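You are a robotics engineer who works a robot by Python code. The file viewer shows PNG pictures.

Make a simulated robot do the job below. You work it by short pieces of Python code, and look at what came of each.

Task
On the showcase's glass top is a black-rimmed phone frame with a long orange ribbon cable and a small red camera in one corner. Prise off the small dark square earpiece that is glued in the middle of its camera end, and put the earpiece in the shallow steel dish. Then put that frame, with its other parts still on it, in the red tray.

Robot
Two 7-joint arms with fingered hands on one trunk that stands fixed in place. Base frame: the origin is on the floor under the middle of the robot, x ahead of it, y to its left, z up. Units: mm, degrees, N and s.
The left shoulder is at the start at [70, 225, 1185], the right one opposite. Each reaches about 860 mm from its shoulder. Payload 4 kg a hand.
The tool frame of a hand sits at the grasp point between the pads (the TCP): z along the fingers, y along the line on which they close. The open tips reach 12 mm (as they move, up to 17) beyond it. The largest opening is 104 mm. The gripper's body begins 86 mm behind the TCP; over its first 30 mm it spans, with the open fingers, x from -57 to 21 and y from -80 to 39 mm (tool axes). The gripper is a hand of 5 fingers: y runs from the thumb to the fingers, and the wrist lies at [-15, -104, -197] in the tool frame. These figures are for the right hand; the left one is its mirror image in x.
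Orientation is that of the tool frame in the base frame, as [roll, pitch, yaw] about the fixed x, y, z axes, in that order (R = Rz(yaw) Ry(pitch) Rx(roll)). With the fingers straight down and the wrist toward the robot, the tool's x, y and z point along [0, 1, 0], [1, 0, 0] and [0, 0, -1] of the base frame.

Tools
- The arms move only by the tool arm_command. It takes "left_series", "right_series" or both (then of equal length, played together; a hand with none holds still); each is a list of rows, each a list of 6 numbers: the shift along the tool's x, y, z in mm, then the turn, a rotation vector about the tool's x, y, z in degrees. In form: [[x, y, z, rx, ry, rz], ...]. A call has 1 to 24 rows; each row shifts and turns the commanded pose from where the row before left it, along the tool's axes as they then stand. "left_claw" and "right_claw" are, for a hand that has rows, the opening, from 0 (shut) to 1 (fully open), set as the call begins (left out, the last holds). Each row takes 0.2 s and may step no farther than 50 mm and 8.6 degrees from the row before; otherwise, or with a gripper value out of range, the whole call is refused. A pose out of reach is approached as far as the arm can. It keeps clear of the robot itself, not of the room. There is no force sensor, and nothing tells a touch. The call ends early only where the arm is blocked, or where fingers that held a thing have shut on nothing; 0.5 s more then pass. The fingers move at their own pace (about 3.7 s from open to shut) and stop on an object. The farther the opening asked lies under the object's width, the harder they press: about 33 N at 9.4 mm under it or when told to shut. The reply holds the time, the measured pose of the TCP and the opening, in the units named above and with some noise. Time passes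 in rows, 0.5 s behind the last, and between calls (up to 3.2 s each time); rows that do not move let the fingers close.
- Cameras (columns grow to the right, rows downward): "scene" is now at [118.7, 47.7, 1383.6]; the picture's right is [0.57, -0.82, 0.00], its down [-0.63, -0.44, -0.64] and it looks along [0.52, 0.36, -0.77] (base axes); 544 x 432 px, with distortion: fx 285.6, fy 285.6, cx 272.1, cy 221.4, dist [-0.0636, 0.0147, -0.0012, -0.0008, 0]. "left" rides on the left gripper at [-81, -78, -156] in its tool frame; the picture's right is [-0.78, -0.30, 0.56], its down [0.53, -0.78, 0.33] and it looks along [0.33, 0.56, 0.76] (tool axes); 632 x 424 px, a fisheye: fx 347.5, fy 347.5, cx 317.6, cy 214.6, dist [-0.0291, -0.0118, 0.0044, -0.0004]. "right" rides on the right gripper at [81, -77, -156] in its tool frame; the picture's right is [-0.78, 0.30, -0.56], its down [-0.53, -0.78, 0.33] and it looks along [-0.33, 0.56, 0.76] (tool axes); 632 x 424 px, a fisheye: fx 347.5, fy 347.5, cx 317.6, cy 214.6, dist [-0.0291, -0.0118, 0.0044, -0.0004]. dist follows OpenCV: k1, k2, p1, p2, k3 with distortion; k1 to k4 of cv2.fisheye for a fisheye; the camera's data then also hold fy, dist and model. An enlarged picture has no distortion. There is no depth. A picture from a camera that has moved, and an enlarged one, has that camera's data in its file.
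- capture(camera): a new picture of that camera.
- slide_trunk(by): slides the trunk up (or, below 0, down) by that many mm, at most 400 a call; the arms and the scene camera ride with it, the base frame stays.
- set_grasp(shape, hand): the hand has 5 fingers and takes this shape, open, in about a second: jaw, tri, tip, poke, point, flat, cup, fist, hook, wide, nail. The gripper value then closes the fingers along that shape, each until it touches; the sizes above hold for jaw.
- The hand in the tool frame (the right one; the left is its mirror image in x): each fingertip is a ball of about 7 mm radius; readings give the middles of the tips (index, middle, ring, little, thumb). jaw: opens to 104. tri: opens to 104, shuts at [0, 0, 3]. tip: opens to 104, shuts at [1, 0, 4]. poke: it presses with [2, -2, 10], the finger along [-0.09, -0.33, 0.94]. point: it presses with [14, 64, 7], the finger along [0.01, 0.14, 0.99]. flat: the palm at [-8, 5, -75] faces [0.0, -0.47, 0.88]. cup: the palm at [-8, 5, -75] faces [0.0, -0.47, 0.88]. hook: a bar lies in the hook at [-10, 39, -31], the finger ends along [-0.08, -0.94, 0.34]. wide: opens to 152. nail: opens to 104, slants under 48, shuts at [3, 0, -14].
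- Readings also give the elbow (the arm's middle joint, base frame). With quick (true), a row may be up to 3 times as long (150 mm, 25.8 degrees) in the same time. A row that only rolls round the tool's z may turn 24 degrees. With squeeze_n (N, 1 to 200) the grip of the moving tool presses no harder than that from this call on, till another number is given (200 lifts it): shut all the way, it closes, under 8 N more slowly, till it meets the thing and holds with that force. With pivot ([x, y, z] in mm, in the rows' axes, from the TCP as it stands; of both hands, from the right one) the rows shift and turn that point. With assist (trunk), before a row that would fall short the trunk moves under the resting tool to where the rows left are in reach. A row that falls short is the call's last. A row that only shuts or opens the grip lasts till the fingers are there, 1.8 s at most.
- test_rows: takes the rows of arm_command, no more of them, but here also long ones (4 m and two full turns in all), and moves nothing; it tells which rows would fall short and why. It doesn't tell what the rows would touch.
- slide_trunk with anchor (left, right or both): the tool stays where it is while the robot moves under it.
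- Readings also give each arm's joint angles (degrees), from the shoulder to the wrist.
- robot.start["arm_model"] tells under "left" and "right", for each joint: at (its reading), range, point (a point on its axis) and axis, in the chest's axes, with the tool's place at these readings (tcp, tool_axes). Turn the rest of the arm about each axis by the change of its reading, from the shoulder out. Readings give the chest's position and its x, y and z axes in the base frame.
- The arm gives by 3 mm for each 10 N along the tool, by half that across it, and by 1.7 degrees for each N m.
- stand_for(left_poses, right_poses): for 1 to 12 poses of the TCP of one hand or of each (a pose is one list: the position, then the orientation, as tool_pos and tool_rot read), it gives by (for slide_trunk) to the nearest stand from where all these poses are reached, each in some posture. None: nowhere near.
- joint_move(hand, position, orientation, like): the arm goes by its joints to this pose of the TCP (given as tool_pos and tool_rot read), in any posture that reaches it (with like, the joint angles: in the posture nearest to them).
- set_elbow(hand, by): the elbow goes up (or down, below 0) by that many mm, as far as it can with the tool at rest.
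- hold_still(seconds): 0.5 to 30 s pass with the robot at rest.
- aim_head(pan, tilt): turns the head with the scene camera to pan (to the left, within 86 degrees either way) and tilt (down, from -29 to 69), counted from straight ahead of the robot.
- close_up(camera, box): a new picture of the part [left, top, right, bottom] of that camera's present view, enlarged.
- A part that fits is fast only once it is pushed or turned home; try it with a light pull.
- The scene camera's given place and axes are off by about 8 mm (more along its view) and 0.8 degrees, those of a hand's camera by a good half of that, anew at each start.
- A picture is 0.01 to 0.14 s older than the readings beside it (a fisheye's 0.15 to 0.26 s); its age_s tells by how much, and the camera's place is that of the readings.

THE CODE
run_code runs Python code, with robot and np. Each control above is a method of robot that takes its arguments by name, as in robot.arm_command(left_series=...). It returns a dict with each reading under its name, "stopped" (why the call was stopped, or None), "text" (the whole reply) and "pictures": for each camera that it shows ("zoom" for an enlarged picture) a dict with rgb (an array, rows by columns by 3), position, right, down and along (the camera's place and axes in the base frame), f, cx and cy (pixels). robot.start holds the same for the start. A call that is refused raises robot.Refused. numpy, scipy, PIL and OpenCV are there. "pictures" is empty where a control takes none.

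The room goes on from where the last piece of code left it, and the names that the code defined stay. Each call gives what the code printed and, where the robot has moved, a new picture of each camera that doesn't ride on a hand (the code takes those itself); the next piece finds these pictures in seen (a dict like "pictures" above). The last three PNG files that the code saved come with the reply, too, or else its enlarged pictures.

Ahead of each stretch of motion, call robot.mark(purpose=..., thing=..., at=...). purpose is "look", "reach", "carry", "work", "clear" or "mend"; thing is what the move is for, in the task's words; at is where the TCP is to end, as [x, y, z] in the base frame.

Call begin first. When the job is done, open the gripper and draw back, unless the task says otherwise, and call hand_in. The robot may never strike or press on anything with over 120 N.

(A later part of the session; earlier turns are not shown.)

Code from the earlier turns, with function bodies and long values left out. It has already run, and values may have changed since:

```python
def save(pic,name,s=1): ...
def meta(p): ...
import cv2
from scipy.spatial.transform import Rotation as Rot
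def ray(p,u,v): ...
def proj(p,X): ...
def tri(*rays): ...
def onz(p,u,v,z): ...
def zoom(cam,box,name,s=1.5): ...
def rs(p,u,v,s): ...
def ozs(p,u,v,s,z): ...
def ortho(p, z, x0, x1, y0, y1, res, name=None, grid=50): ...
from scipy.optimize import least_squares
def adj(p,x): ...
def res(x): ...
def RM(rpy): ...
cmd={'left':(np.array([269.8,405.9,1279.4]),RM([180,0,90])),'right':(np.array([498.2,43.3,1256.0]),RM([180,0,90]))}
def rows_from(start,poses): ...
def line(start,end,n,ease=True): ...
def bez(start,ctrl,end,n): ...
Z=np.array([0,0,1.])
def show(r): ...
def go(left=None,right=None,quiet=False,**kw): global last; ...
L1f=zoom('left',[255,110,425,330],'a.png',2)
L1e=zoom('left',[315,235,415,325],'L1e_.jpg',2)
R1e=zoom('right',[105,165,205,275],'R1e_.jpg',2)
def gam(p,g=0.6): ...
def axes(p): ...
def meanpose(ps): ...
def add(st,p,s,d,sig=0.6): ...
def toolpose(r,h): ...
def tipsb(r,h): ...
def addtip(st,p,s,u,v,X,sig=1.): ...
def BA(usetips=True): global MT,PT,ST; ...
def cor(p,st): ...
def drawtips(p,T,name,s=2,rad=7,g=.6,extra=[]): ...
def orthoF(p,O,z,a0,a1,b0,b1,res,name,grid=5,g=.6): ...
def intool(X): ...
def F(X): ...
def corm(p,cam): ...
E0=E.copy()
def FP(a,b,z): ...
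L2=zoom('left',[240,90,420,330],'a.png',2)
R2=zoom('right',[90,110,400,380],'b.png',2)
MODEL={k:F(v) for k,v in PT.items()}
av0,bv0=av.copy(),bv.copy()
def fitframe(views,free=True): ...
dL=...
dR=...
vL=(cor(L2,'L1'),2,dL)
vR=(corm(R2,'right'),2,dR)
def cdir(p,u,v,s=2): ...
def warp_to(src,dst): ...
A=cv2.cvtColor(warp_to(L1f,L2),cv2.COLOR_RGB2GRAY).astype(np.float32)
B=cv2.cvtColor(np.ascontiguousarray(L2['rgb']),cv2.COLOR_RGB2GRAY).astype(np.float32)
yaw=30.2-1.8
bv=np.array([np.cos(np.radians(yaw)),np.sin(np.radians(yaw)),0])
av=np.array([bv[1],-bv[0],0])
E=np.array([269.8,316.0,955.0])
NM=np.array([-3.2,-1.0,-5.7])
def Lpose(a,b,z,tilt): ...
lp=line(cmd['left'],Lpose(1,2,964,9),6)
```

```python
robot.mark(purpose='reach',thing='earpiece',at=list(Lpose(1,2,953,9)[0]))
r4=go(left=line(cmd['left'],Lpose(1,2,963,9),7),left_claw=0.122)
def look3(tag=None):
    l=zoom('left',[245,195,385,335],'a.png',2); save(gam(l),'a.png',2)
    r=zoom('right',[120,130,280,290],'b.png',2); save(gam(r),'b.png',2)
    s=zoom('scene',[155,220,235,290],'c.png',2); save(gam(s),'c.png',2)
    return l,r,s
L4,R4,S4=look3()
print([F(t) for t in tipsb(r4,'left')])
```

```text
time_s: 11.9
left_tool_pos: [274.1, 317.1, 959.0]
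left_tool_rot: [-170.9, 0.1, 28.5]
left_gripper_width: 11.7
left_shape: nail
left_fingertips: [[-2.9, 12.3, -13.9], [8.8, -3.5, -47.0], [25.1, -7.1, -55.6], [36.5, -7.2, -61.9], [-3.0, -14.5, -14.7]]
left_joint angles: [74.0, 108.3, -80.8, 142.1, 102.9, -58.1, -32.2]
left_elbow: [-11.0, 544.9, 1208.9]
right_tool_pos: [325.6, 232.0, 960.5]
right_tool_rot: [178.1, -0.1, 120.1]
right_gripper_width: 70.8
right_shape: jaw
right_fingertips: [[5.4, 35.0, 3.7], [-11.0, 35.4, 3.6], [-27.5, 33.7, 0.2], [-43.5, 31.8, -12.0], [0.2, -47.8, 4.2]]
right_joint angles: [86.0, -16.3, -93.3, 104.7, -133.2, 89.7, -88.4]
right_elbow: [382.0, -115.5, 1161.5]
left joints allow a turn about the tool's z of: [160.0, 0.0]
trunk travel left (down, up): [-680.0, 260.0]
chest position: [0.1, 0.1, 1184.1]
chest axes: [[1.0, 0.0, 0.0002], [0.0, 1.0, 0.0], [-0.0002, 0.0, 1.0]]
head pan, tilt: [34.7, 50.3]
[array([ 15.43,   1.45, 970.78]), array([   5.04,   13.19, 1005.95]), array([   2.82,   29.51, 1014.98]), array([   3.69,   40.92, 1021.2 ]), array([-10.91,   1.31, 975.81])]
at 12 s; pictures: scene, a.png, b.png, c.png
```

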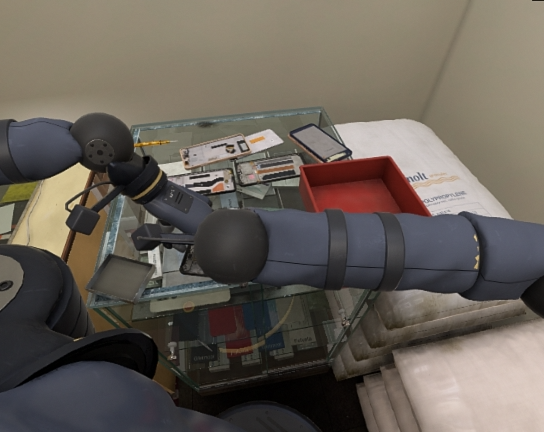

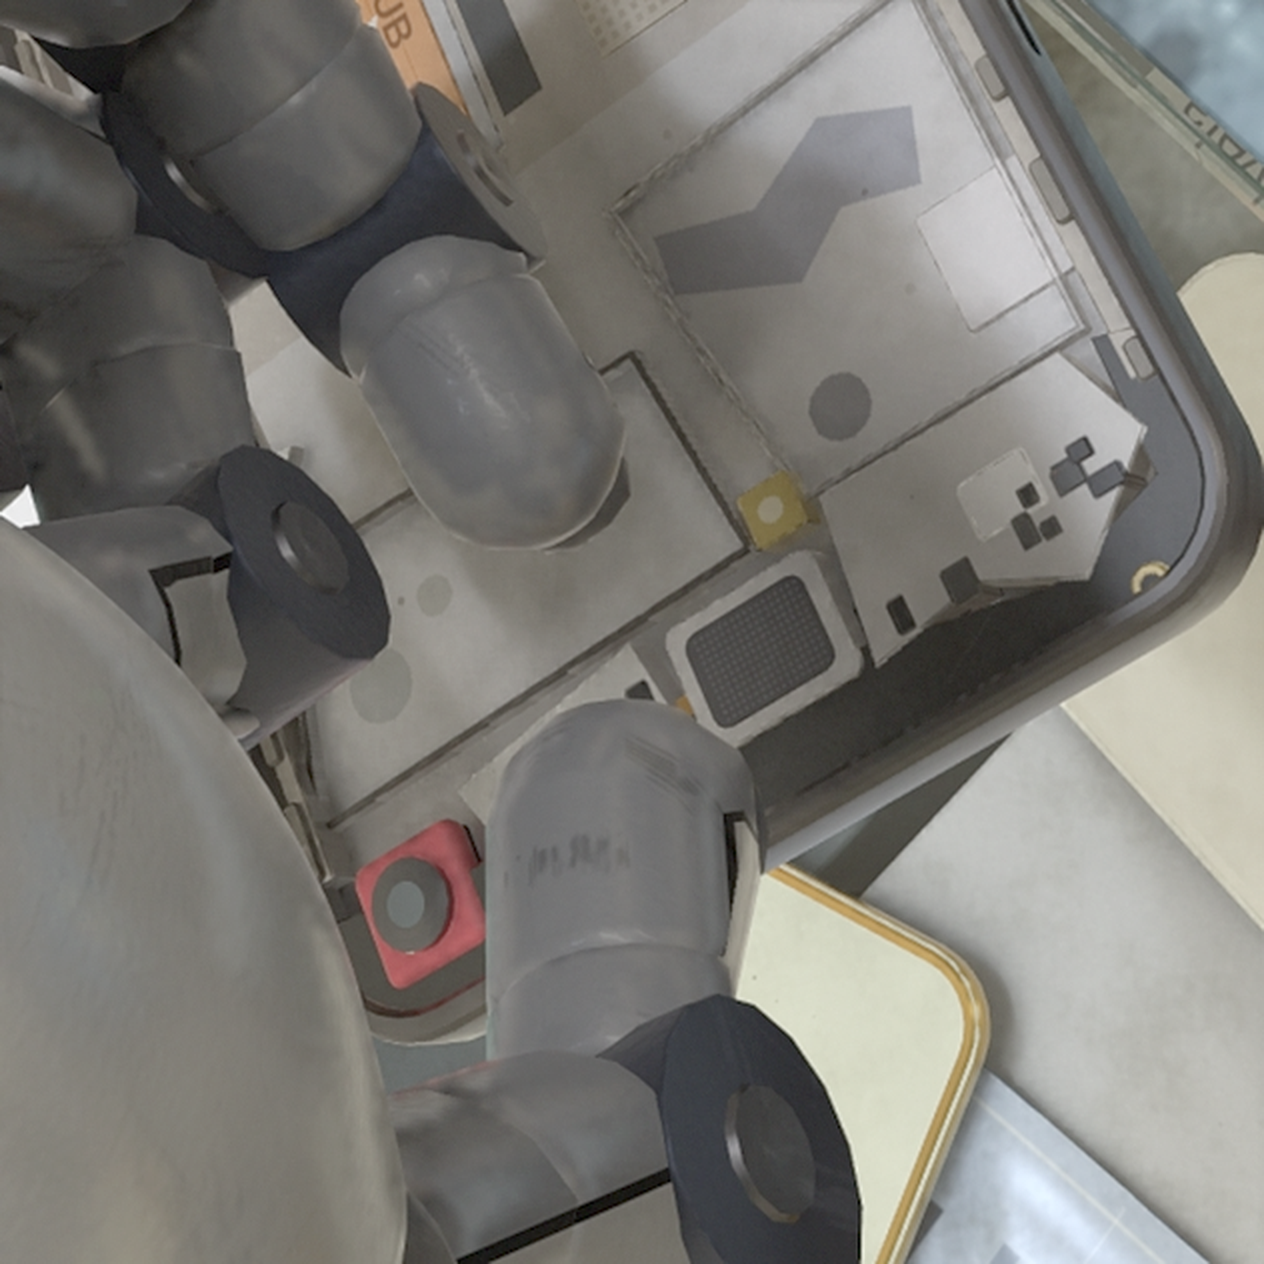

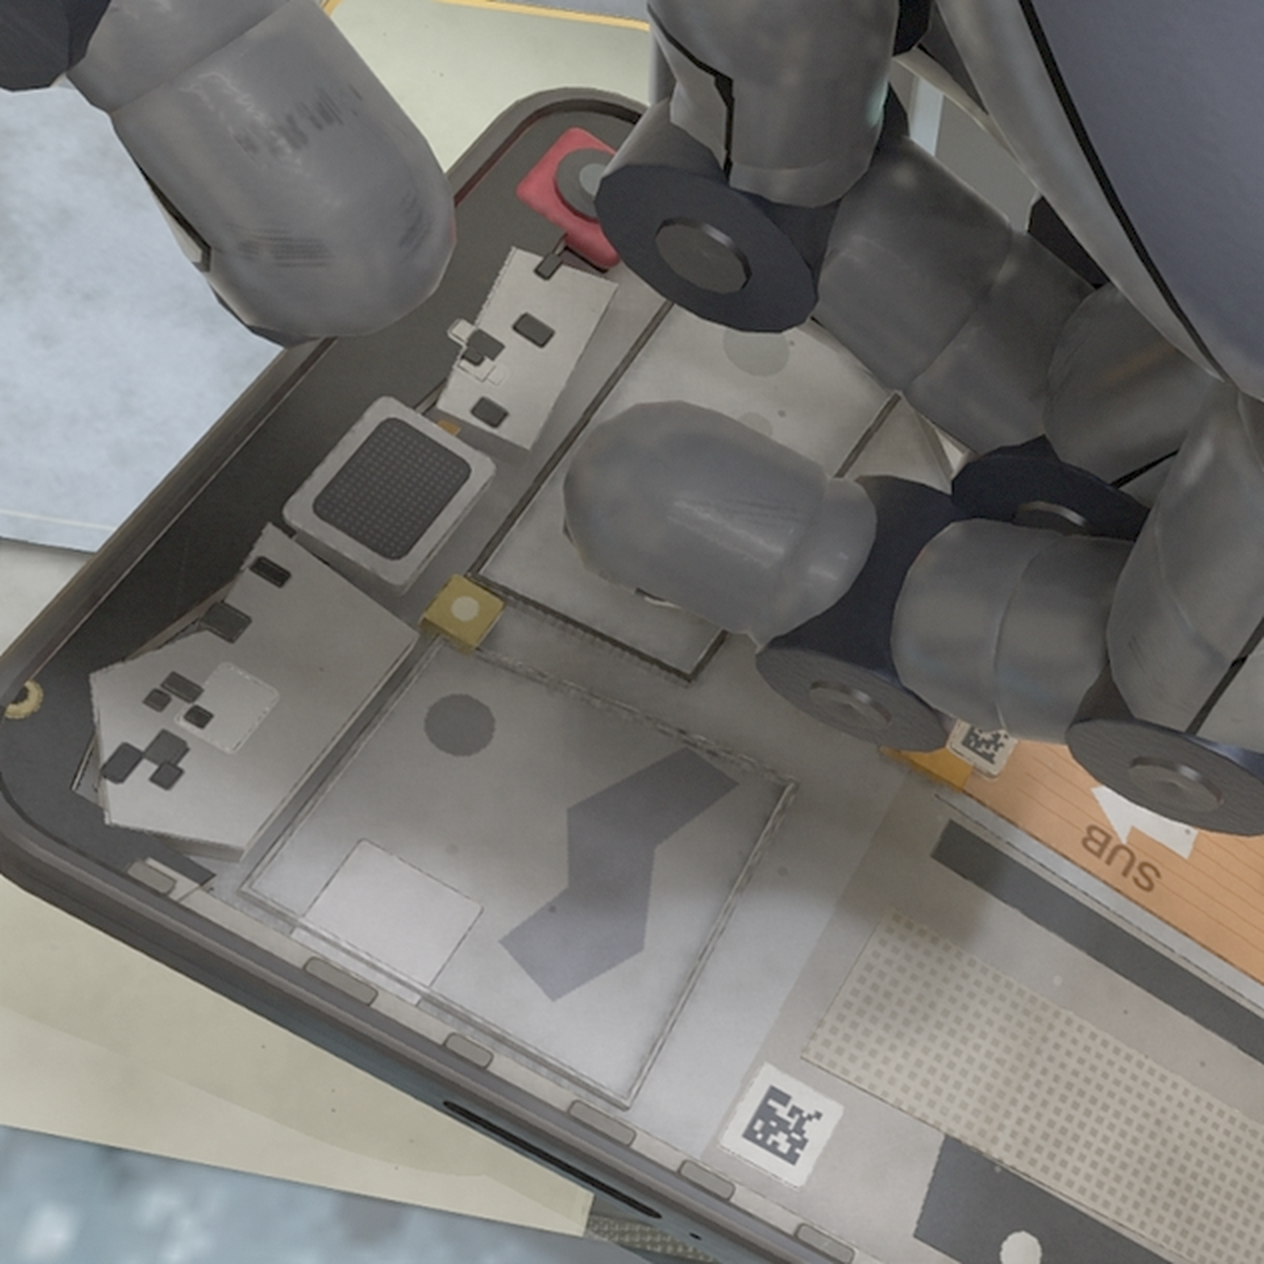

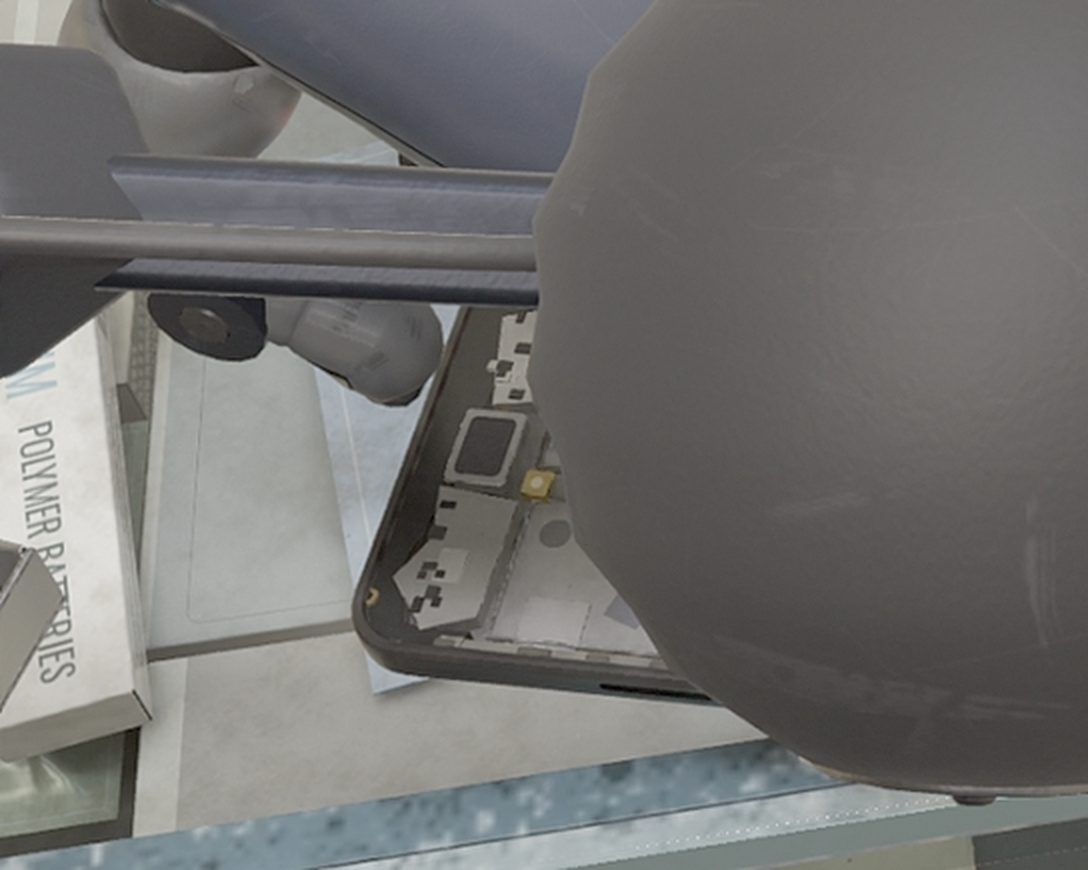

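```python
def F0(X): d=np.array(X)-E0; return np.array([d@av0,d@bv0,X[2]])
for n,a,b in [('p2tip',(936,649),(262,842)),('p2c',(1009,470),(287,1008)),('z1',(738,86),(803,1177)),('z2',(747,177),(737,1112)),('z3',(423,231),(1019,911)),('blk',(705,686),(462,706))]:
    MODEL[n]=F0(tri(rs(cor(L1e,'L1'),*a,2),rs(cor(R1e,'R1'),*b,2))[0])
def pnp(p,cam,d,s=2):
    q=corm(p,cam); X=np.array([FP(*MODEL[k]) for k in d]); U=np.array(list(d.values()))
    def f(x): return np.r_[((proj(adj(q,x),X)+.5)*s-.5-U).ravel()/1.5,x[:3]/2,x[3:]/.2]
    so=least_squares(f,np.zeros(6)); print(cam,so.x,'rms',np.sqrt(np.mean(so.fun[:-6]**2))*1.5); return adj(q,so.x)
l=pnp(L4,'left',dict(mesh=(760,651),gold=(770,509),circ=(839,406),lens=(404,905),brass=(1152,581),p2a=(820,495),p2b=(876,666),p2tip=(1087,579),z1=(910,106),z2=(920,184),z3=(653,238),blk=(901,614)))
r=pnp(R4,'right',dict(mesh=(393,489),gold=(465,609),circ=(460,725),p2a=(421,630),p2b=(272,521),p2tip=(91,675),z1=(556,1001),z2=(499,941),z3=(739,784),blk=(270,571),qr3=(782,1126)))
s=pnp(S4,'scene',dict(mesh=(485,447),gold=(537,482),circ=(555,533),brass=(370,597),p2b=(441,487),p2tip=(393,576),p2a=(517,501)))
Rfix=r
print('thumb joint',F(tri(rs(l,778,1150,2),rs(s,203,323,2))[0]))
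X,e=tri(rs(l,622,832,2),rs(r,325,218,2),rs(s,388,345,2)); print('thumb ball',F(X),e)
X,e=tri(rs(l,514,438,2),rs(r,668,497,2)); print('index ball',F(X),e)
X,e=tri(rs(l,486,165,2),rs(r,850,712,2)); print('index joint',F(X),e)
X,e=tri(rs(l,316,548,2),rs(r,700,258,2)); print('middle joint',F(X),e)
X,e=tri(rs(l,727,817,2),rs(r,208,248,2),rs(s,347,378,2)); print('plate corner',F(X),e)
X,e=tri(rs(r,287,347,2),rs(s,400,406,2)); print('thumb nail corner',F(X),e)
X,e=tri(rs(l,630,497,2),rs(r,564,530,2)); print('index nail corner',F(X),e)
for z in (961,962,963,964): print(z,F(ozs(l,630,497,2,z)),F(ozs(l,580,547,2,z)),F(ozs(l,613,522,2,z)))
print(F(cmd['left'][0]),F(r4['left_tool_pos']))
```

```text
left [-0.76  2.25  0.2  -0.27  0.16 -0.07] rms 1.3463140845694015
right [ 0.29  0.12  1.22 -0.1  -0.08  0.22] rms 1.2490475147098805
scene [-0.15 -0.58  0.32 -0.   -0.   -0.01] rms 0.8181093598480874
thumb joint [-32.02  -2.38 983.58]
thumb ball [-10.94   4.09 973.15] [0.31, 0.14, 0.34]
index ball [ 15.02   2.67 969.99] [0.07, 0.07]
index joint [ 32.75  -2.5  968.49] [0.33, 0.33]
middle joint [  8.55   8.52 986.72] [0.11, 0.11]
plate corner [-13.84  -3.35 975.33] [0.22, 0.22, 0.25]
thumb nail corner [ -8.91  -1.62 966.6 ] [0.2, 0.2]
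index nail corner [ 10.72   0.64 962.1 ] [0.08, 0.08]
961 [ 11.19   1.24 961.  ] [ 10.14   5.88 961.  ] [ 10.37   3.03 961.  ]
962 [ 10.79   0.78 962.  ] [  9.74   5.38 962.  ] [  9.97   2.56 962.  ]
963 [ 10.39   0.31 963.  ] [  9.35   4.89 963.  ] [  9.58   2.08 963.  ]
964 [  9.99  -0.15 964.  ] [  8.96   4.4  964.  ] [  9.19   1.61 964.  ]
[  1.1    5.2  957.21] [  1.08   4.31 959.  ]
at 12 s; pictures: none, as the robot has not moved
```

```python
r5=go(left=[Lpose(1.6,1.3,959,9),Lpose(2,1,955,9),Lpose(2,1,952.5,9),Lpose(2,1,951.3,9)],quiet=True)
def st(r): print(r['stopped'],'cmd',F(cmd['left'][0]),'meas',F(r['left_tool_pos']),r['left_tool_rot'],'w',r['left_gripper_width'],r['left_fingertips'][0],r['left_fingertips'][4],[F(t) for t in tipsb(r,'left')[[0,4]]],'\n right',F(r['right_tool_pos']),r['right_gripper_width'],r['right_fingertips'])
st(r5)
def look3():
    l=zoom('left',[275,215,380,320],'a.png',2); save(gam(l),'a.png',2)
    r=zoom('right',[120,135,235,250],'b.png',2); save(gam(r),'b.png',2)
    s=zoom('scene',[165,232,215,275],'c.png',2); save(gam(s),'c.png',2)
    return l,r,s
L5,R5,S5=look3()
```

```text
None cmd [  2.1    4.2  945.51] meas [  3.21   5.09 949.4 ] [-171.1, 0.0, 28.5] w 12.4 [-3.3, 12.5, -14.9] [-2.0, -14.0, -15.0] [array([ 17.87,   1.81, 962.19]), array([ -8.3 ,   3.07, 966.39])] 
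 right [100.47   9.   960.5 ] 70.8 [[5.4, 35.0, 3.7], [-11.0, 35.4, 3.6], [-27.5, 33.7, 0.2], [-43.5, 31.8, -12.0], [0.2, -47.8, 4.2]]
at 13 s; pictures: scene, a.png, b.png, c.png
```

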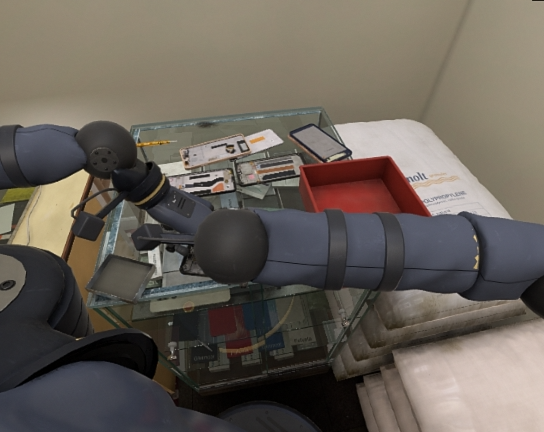

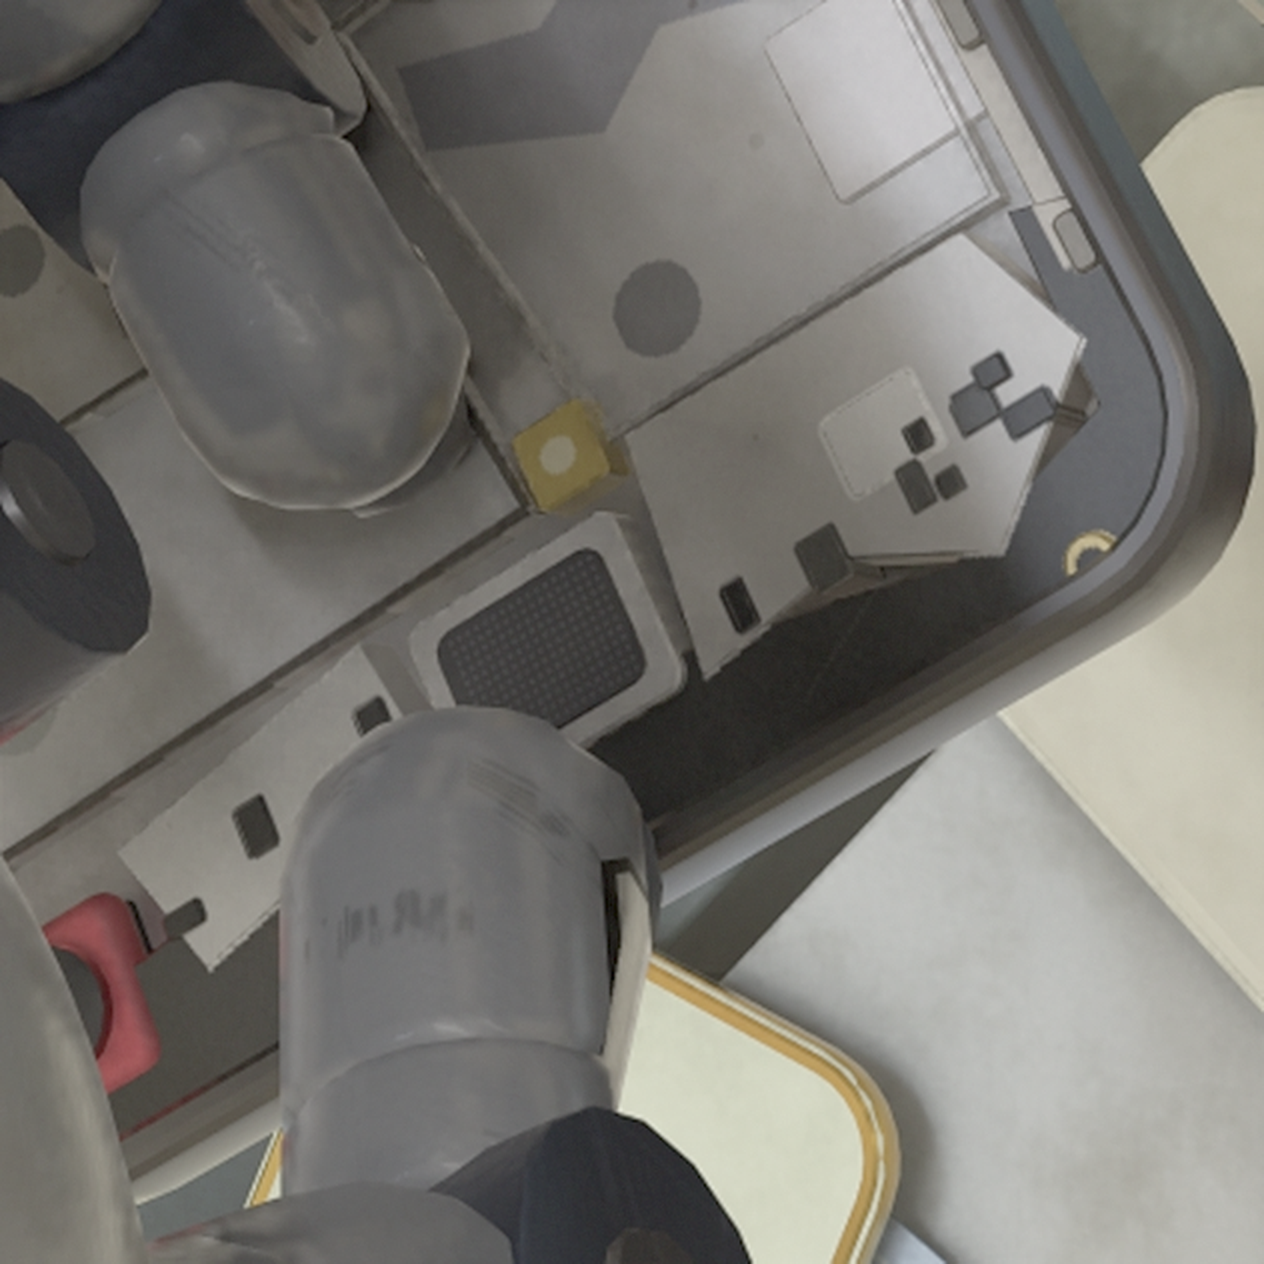

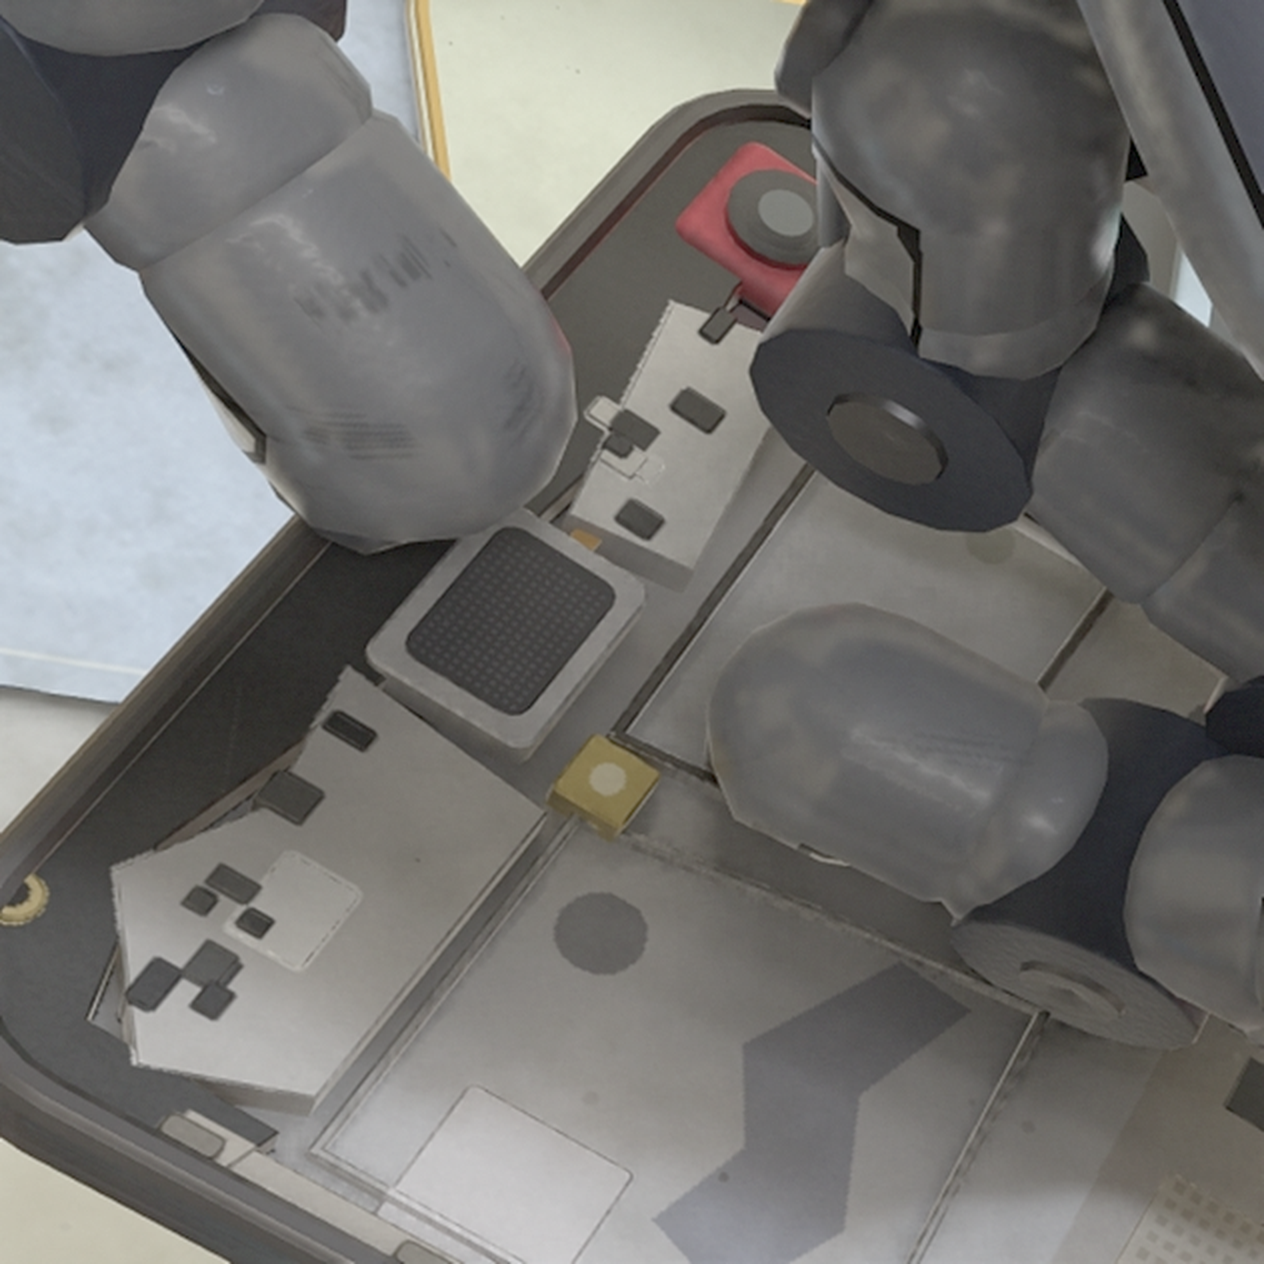

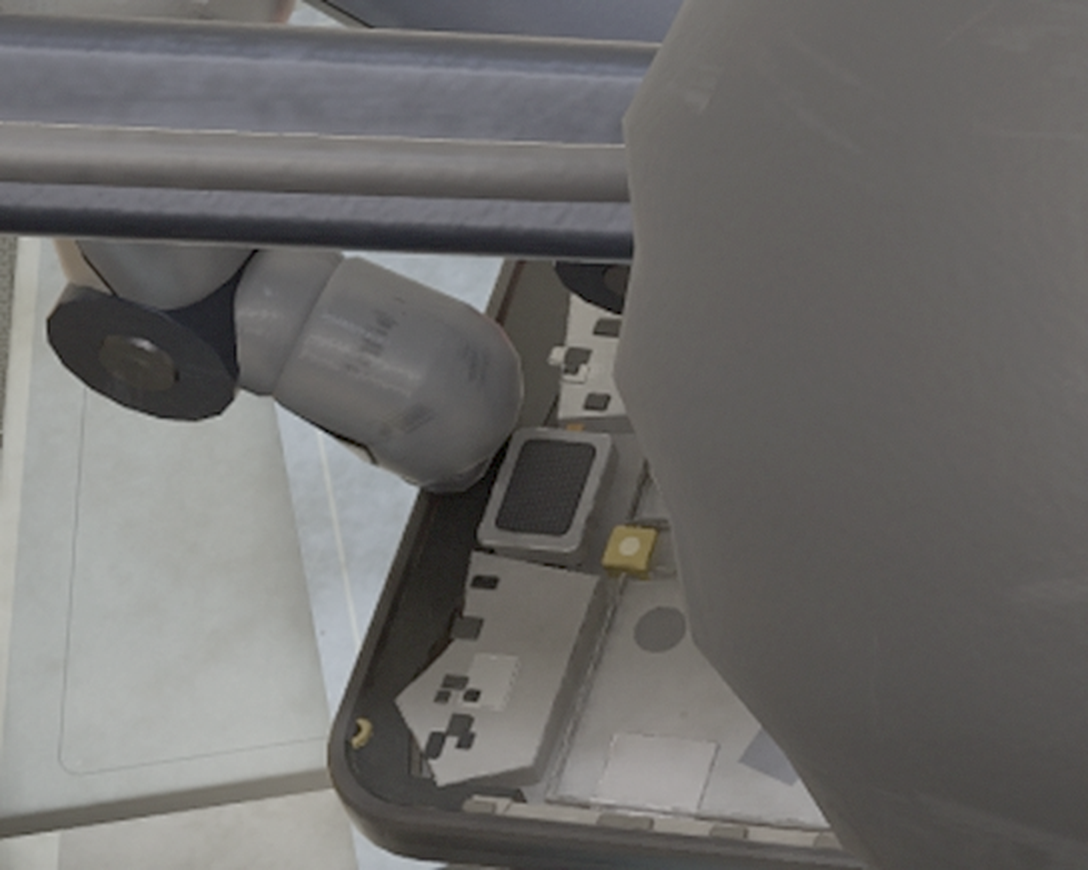

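```python
l=pnp(L5,'left',dict(gold=(558,455),circ=(657,307),brass=(1094,558),p2a=(623,436),p2b=(704,679),p2tip=(1005,555),z3=(396,70),blk=(740,604)))
r=pnp(R5,'right',dict(mesh=(511,620),gold=(608,779),circ=(601,933),p2a=(548,811),p2b=(347,667),p2tip=(111,866),z2=(652,1219),z3=(971,1012),blk=(350,731),lens=(786,212)))
s=pnp(S5,'scene',dict(mesh=(546,487),gold=(629,546),circ=(659,629),brass=(358,734),p2b=(472,551),p2tip=(396,700),p2a=(600,574)))
print('thumb joint',F(tri(rs(l,778,1150,2),rs(s,138,366,2))[0]))
X,e=tri(rs(l,462,882,2),rs(r,412,388,2),rs(s,437,398,2)); print('thumb ball',F(X),e)
X,e=tri(rs(l,320,362,2),rs(r,840,730,2)); print('index ball',F(X),e)
X,e=tri(rs(l,290,0,2),rs(r,1072,995,2)); print('index joint',F(X),e)
X,e=tri(rs(l,50,500,2),rs(r,885,443,2)); print('middle joint',F(X),e)
X,e=tri(rs(l,603,862,2),rs(r,265,435,2),rs(s,372,447,2)); print('plate corner',F(X),e)
X,e=tri(rs(r,362,555,2),rs(s,455,492,2)); print('thumb nail corner',F(X),e)
for z in (951.5,952.5,953.5,954.5): print(z,F(ozs(l,475,440,2,z)),F(ozs(l,405,505,2,z)),F(ozs(l,355,515,2,z)))
```

```text
left [-0.71  2.48 -0.38  0.04  0.08 -0.08] rms 1.0974928130871078
right [ 0.91  0.73  1.26 -0.2   0.08  0.09] rms 1.4371116475507097
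scene [ 0.12 -0.12 -0.13  0.01  0.05 -0.06] rms 0.8904383530830103
thumb joint [-27.37  -9.4  978.6 ]
thumb ball [ -9.26   3.94 962.28] [0.24, 0.42, 0.49]
index ball [ 16.29   2.59 958.93] [0.07, 0.07]
index joint [ 34.07  -2.17 956.43] [0.06, 0.06]
middle joint [ 10.28   8.18 976.07] [0.09, 0.09]
plate corner [-12.16  -3.48 964.61] [0.11, 0.32, 0.23]
thumb nail corner [ -7.27  -1.81 955.82] [0.03, 0.03]
951.5 [ 11.85   0.37 951.5 ] [ 11.     5.06 951.5 ] [ 11.94   7.7  951.5 ]
952.5 [ 11.45  -0.1  952.5 ] [ 10.61   4.56 952.5 ] [ 11.55   7.18 952.5 ]
953.5 [ 11.06  -0.57 953.5 ] [ 10.22   4.06 953.5 ] [ 11.15   6.67 953.5 ]
954.5 [ 10.66  -1.04 954.5 ] [  9.83   3.56 954.5 ] [ 10.76   6.15 954.5 ]
at 13 s; pictures: none, as the robot has not moved
```

```python
robot.mark(purpose='work',thing='earpiece',at=list(Lpose(0,1,951.5,9)[0]))
r6=go(left=[Lpose(1.3,.7,951.3,9),Lpose(0.3,.5,951.3,9),Lpose(-0.2,.5,951.3,9),Lpose(-0.2,.5,951.3,9),Lpose(-0.2,.5,951.3,9)],left_claw=0,squeeze_n=12,quiet=True)
st(r6)
L6,R6,S6=look3()
```

```text
None cmd [ -0.1    3.7  945.51] meas [  1.8    4.37 948.5 ] [-171.1, 0.1, 28.6] w 4.3 [-5.5, 7.9, -14.0] [-3.2, -12.0, -15.8] [array([ 11.79,  -1.07, 961.12]), array([ -7.6 ,   1.17, 965.97])] 
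 right [100.73   8.85 960.5 ] 70.8 [[5.4, 35.0, 3.7], [-11.0, 35.4, 3.6], [-27.5, 33.7, 0.2], [-43.5, 31.8, -12.0], [0.2, -47.8, 4.2]]
at 15 s; pictures: scene, a.png, b.png, c.png
```

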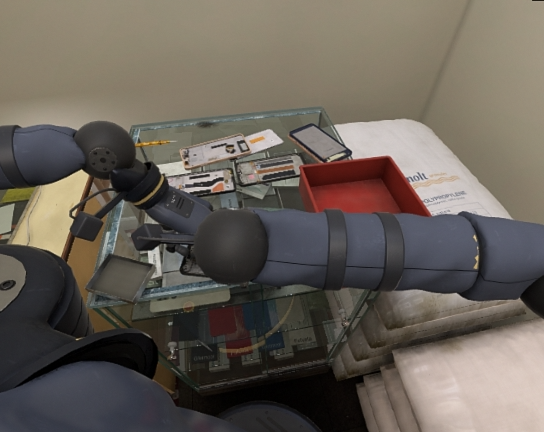

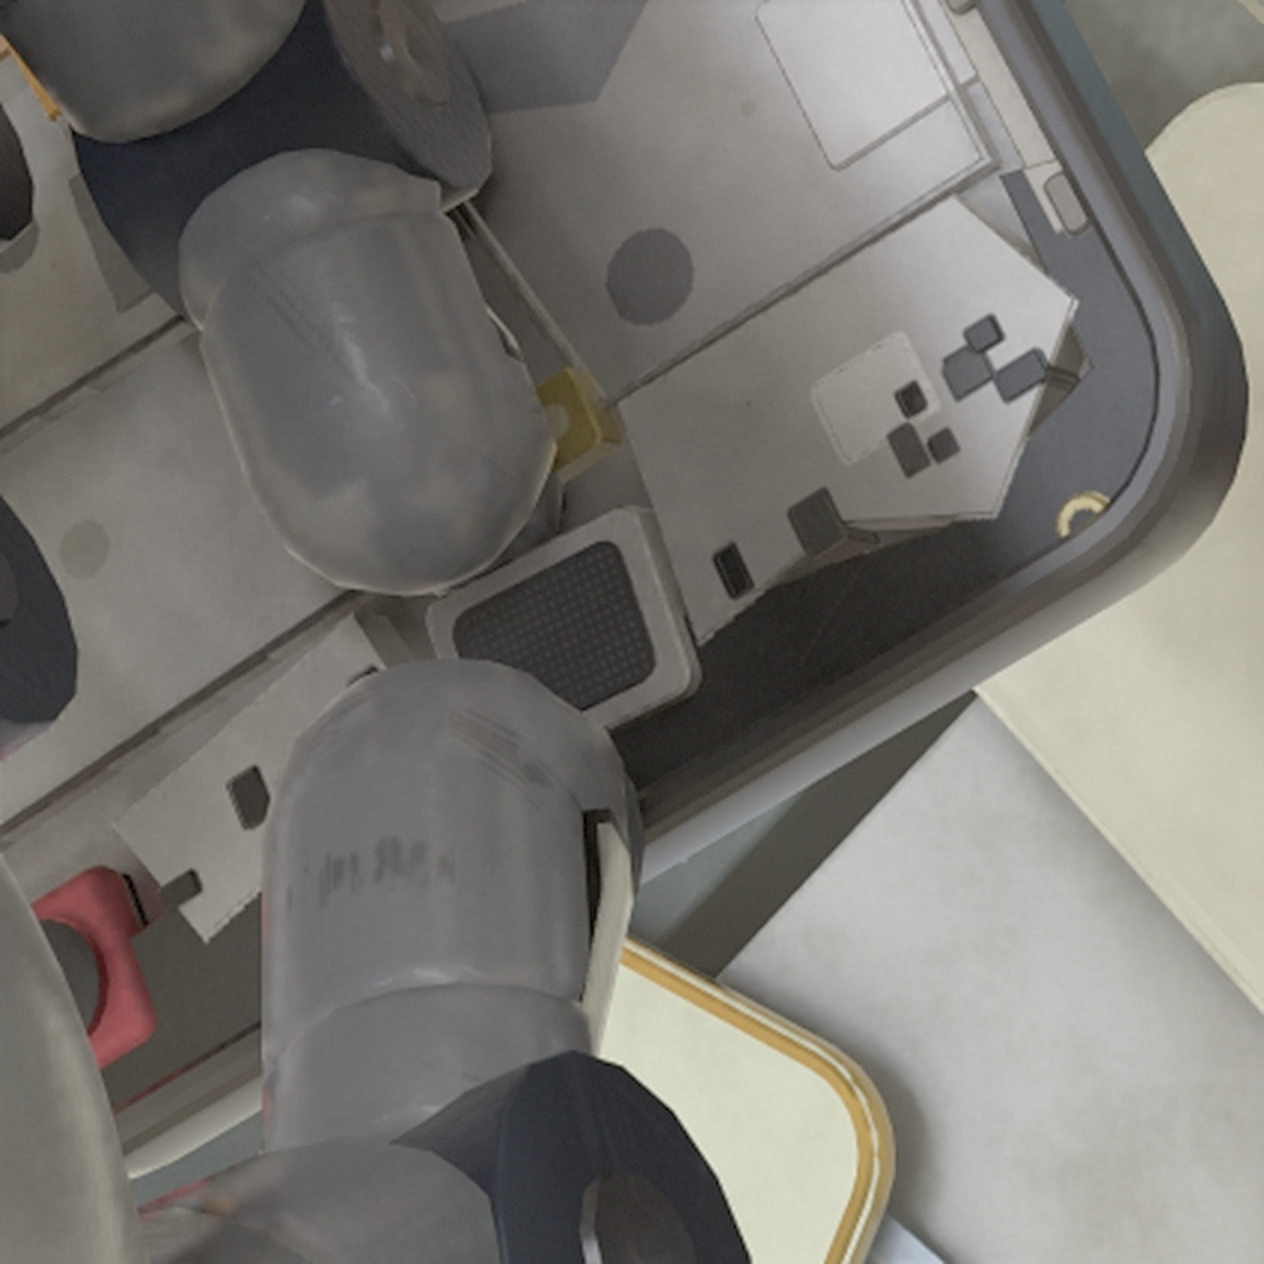

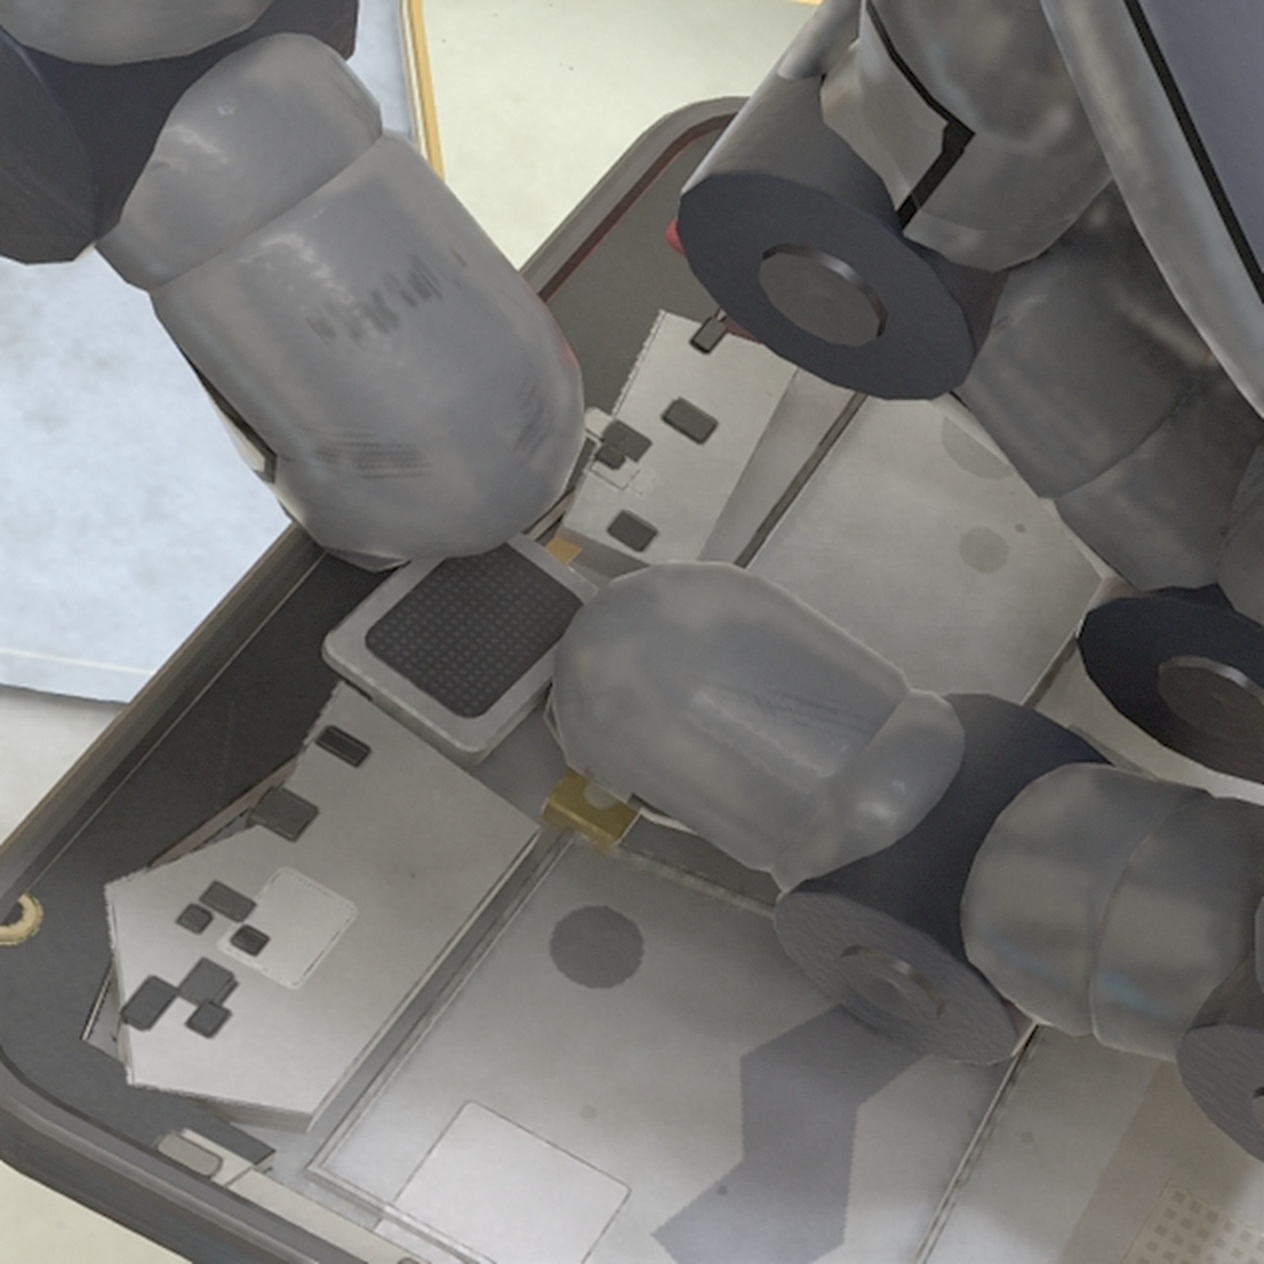

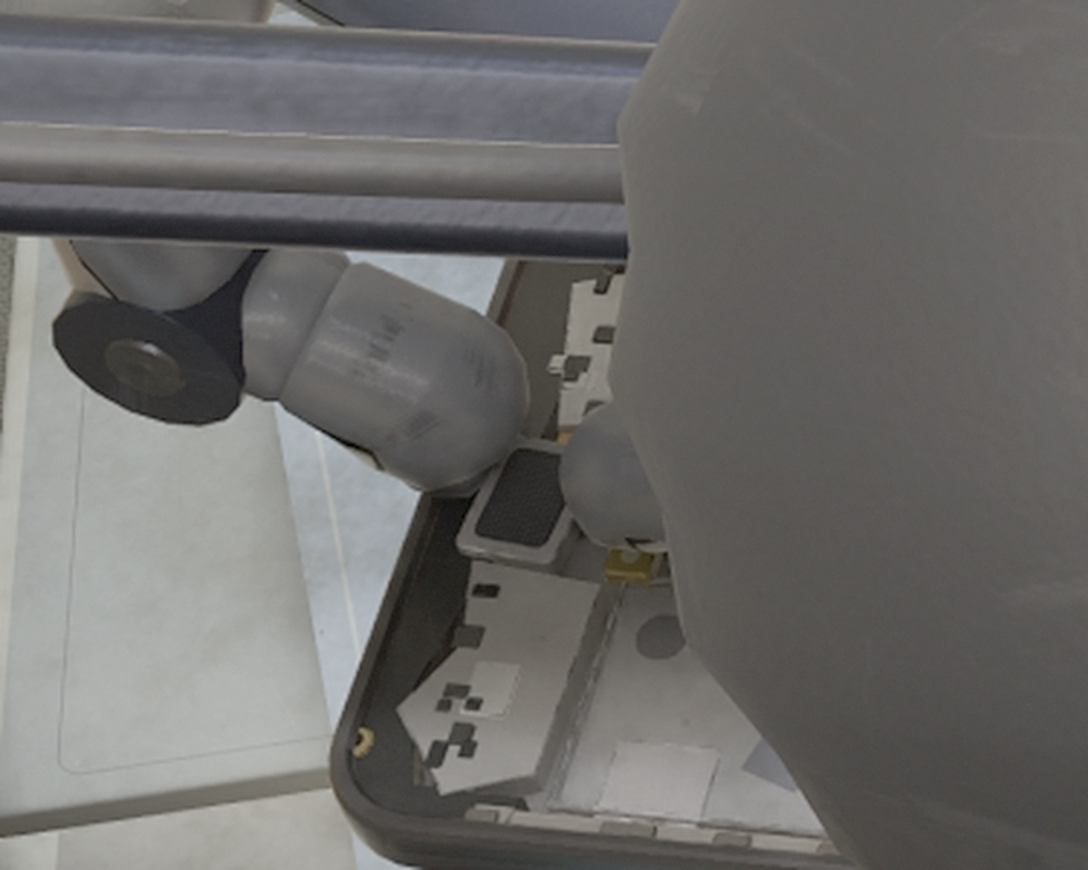

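```python
l=pnp(L6,'left',dict(circ=(650,276),brass=(1085,520),p2a=(617,405),p2b=(697,647),p2tip=(998,518),blk=(733,570),p2c=(1076,301)))
r=pnp(R6,'right',dict(circ=(596,947),p2a=(542,825),p2tip=(104,884),z2=(651,1235),blk=(343,746),p2c=(129,1081)))
s=pnp(S6,'scene',dict(circ=(661,636),brass=(361,743),p2b=(473,560),p2tip=(398,709),p2a=(602,582)))
for n,a,b,c in [('mesh inner near',(612,543),(466,718),(541,547)),('mesh outer near',(653,676),(366,642),(476,535)),('body inner near',(640,508),(476,754),(556,560)),('body outer near',(690,685),(325,648),(458,546))]:
    X,e=tri(rs(l,*a,2),rs(r,*b,2),rs(s,*c,2)); print(n,F(X),e)
X,e=tri(rs(l,444,833,2),rs(r,420,408,2),rs(s,444,402,2)); print('thumb ball',F(X),e)
X,e=tri(rs(l,408,448,2),rs(r,685,686,2)); print('index ball',F(X),e)
X,e=tri(rs(r,376,573,2),rs(s,465,497,2)); print('thumb nail corner',F(X),e)
X,e=tri(rs(l,561,530,2),rs(r,546,715,2)); print('index nail corner',F(X),e)
X,e=tri(rs(l,570,366,2),rs(r,617,845,2)); print('gold corner',F(X),e)
orthoF(r,E,954.7,-16,16,-14,14,.03,'a.png',2,.5)
orthoF(l,E,954.7,-16,16,-14,14,.03,'b.png',2,.5)
```

```text
left [-0.86  4.11 -0.85  0.1  -0.04 -0.24] rms 1.0834333468536452
right [-1.08  0.47  1.89  0.05 -0.04 -0.05] rms 0.9766928226403228
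scene [ 0.13  0.22  0.24  0.07  0.09 -0.19] rms 1.1493030446605357
mesh inner near [  1.13  -5.33 955.34] [0.07, 0.06, 0.04]
mesh outer near [ -4.9   -4.4  954.88] [0.13, 0.07, 0.13]
body inner near [  2.39  -6.28 954.22] [0.4, 0.03, 0.38]
body outer near [ -6.11  -5.79 954.92] [0.07, 0.07, 0.02]
thumb ball [ -8.59   3.93 962.81] [0.17, 0.28, 0.33]
index ball [  8.66   0.34 959.46] [0.18, 0.18]
thumb nail corner [ -6.37  -1.73 956.45] [0.07, 0.07]
index nail corner [  3.77  -2.07 953.2 ] [0.16, 0.16]
gold corner [ 10.37  -5.84 952.75] [0.04, 0.04]
at 15 s; pictures: a.png, b.png
```

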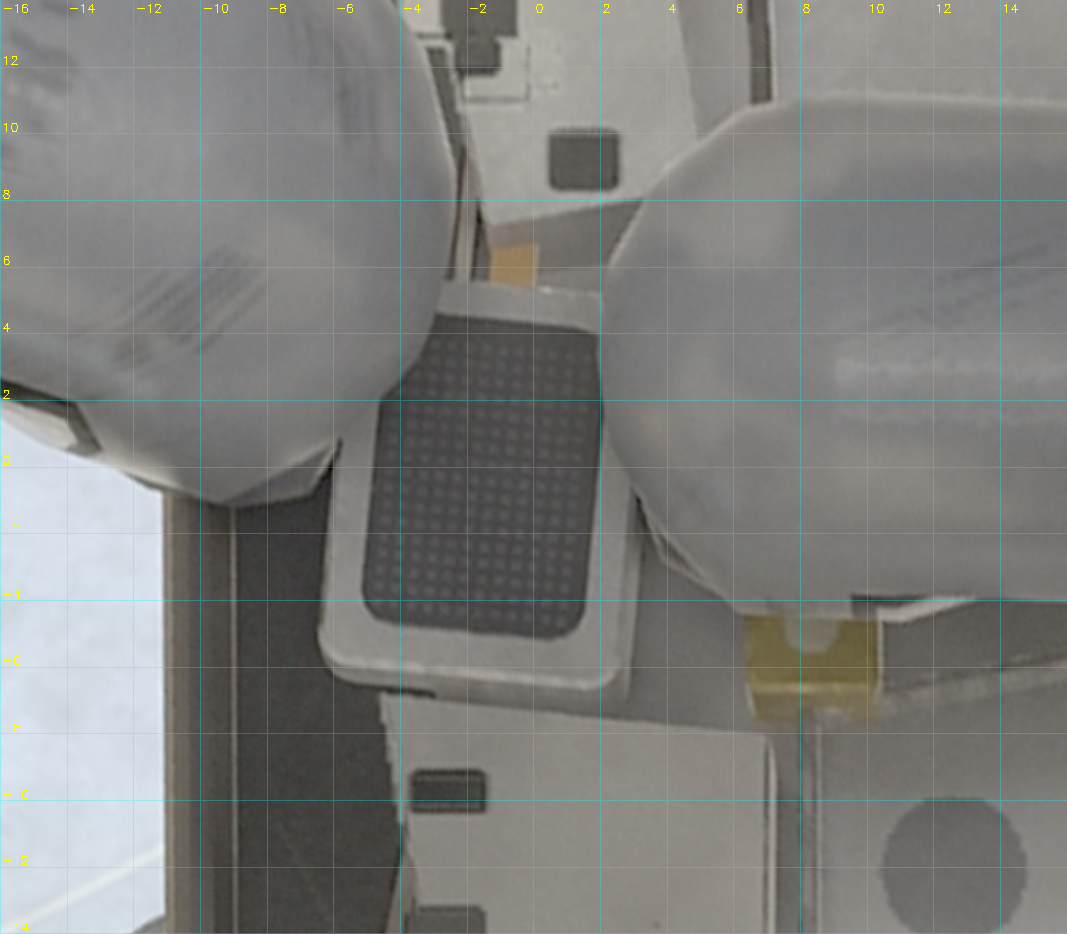

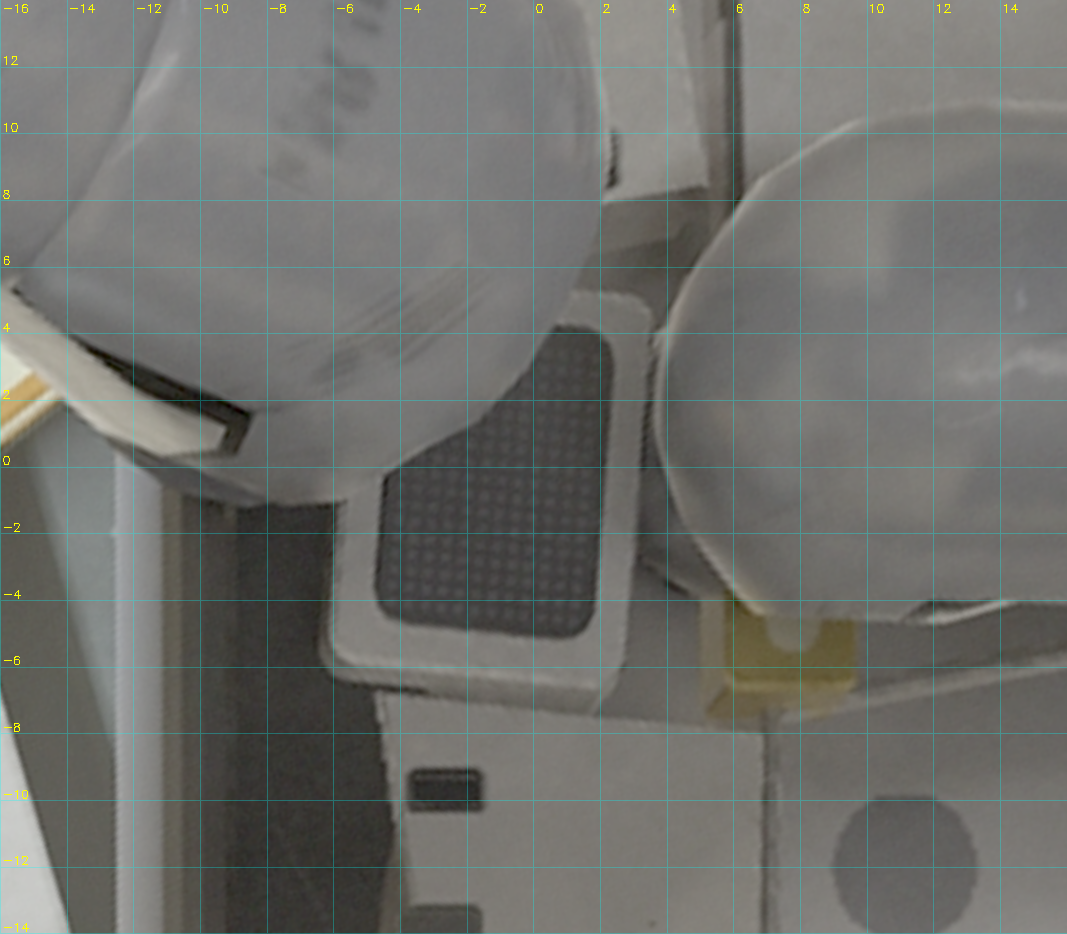

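```python
robot.mark(purpose='work',thing='earpiece',at=list(Lpose(0,.5,960,9)[0]))
r7=go(left=[Lpose(0,.5,z,9) for z in (952.5,954,956,958,960)],quiet=True)
st(r7)
L7,R7,S7=look3()
```

```text
None cmd [  0.1    3.7  954.21] meas [  1.59   4.83 955.2 ] [-170.9, 0.1, 28.5] w 3.8 [-5.5, 7.9, -14.0] [-3.2, -12.0, -15.8] [array([ 11.61,  -0.63, 967.78]), array([ -7.76,   1.64, 972.7 ])] 
 right [100.65   8.9  960.5 ] 70.7 [[5.4, 35.0, 3.7], [-11.0, 35.4, 3.6], [-27.5, 33.7, 0.2], [-43.5, 31.8, -12.0], [0.2, -47.8, 4.2]]
at 16 s; pictures: scene, a.png, b.png, c.png
```

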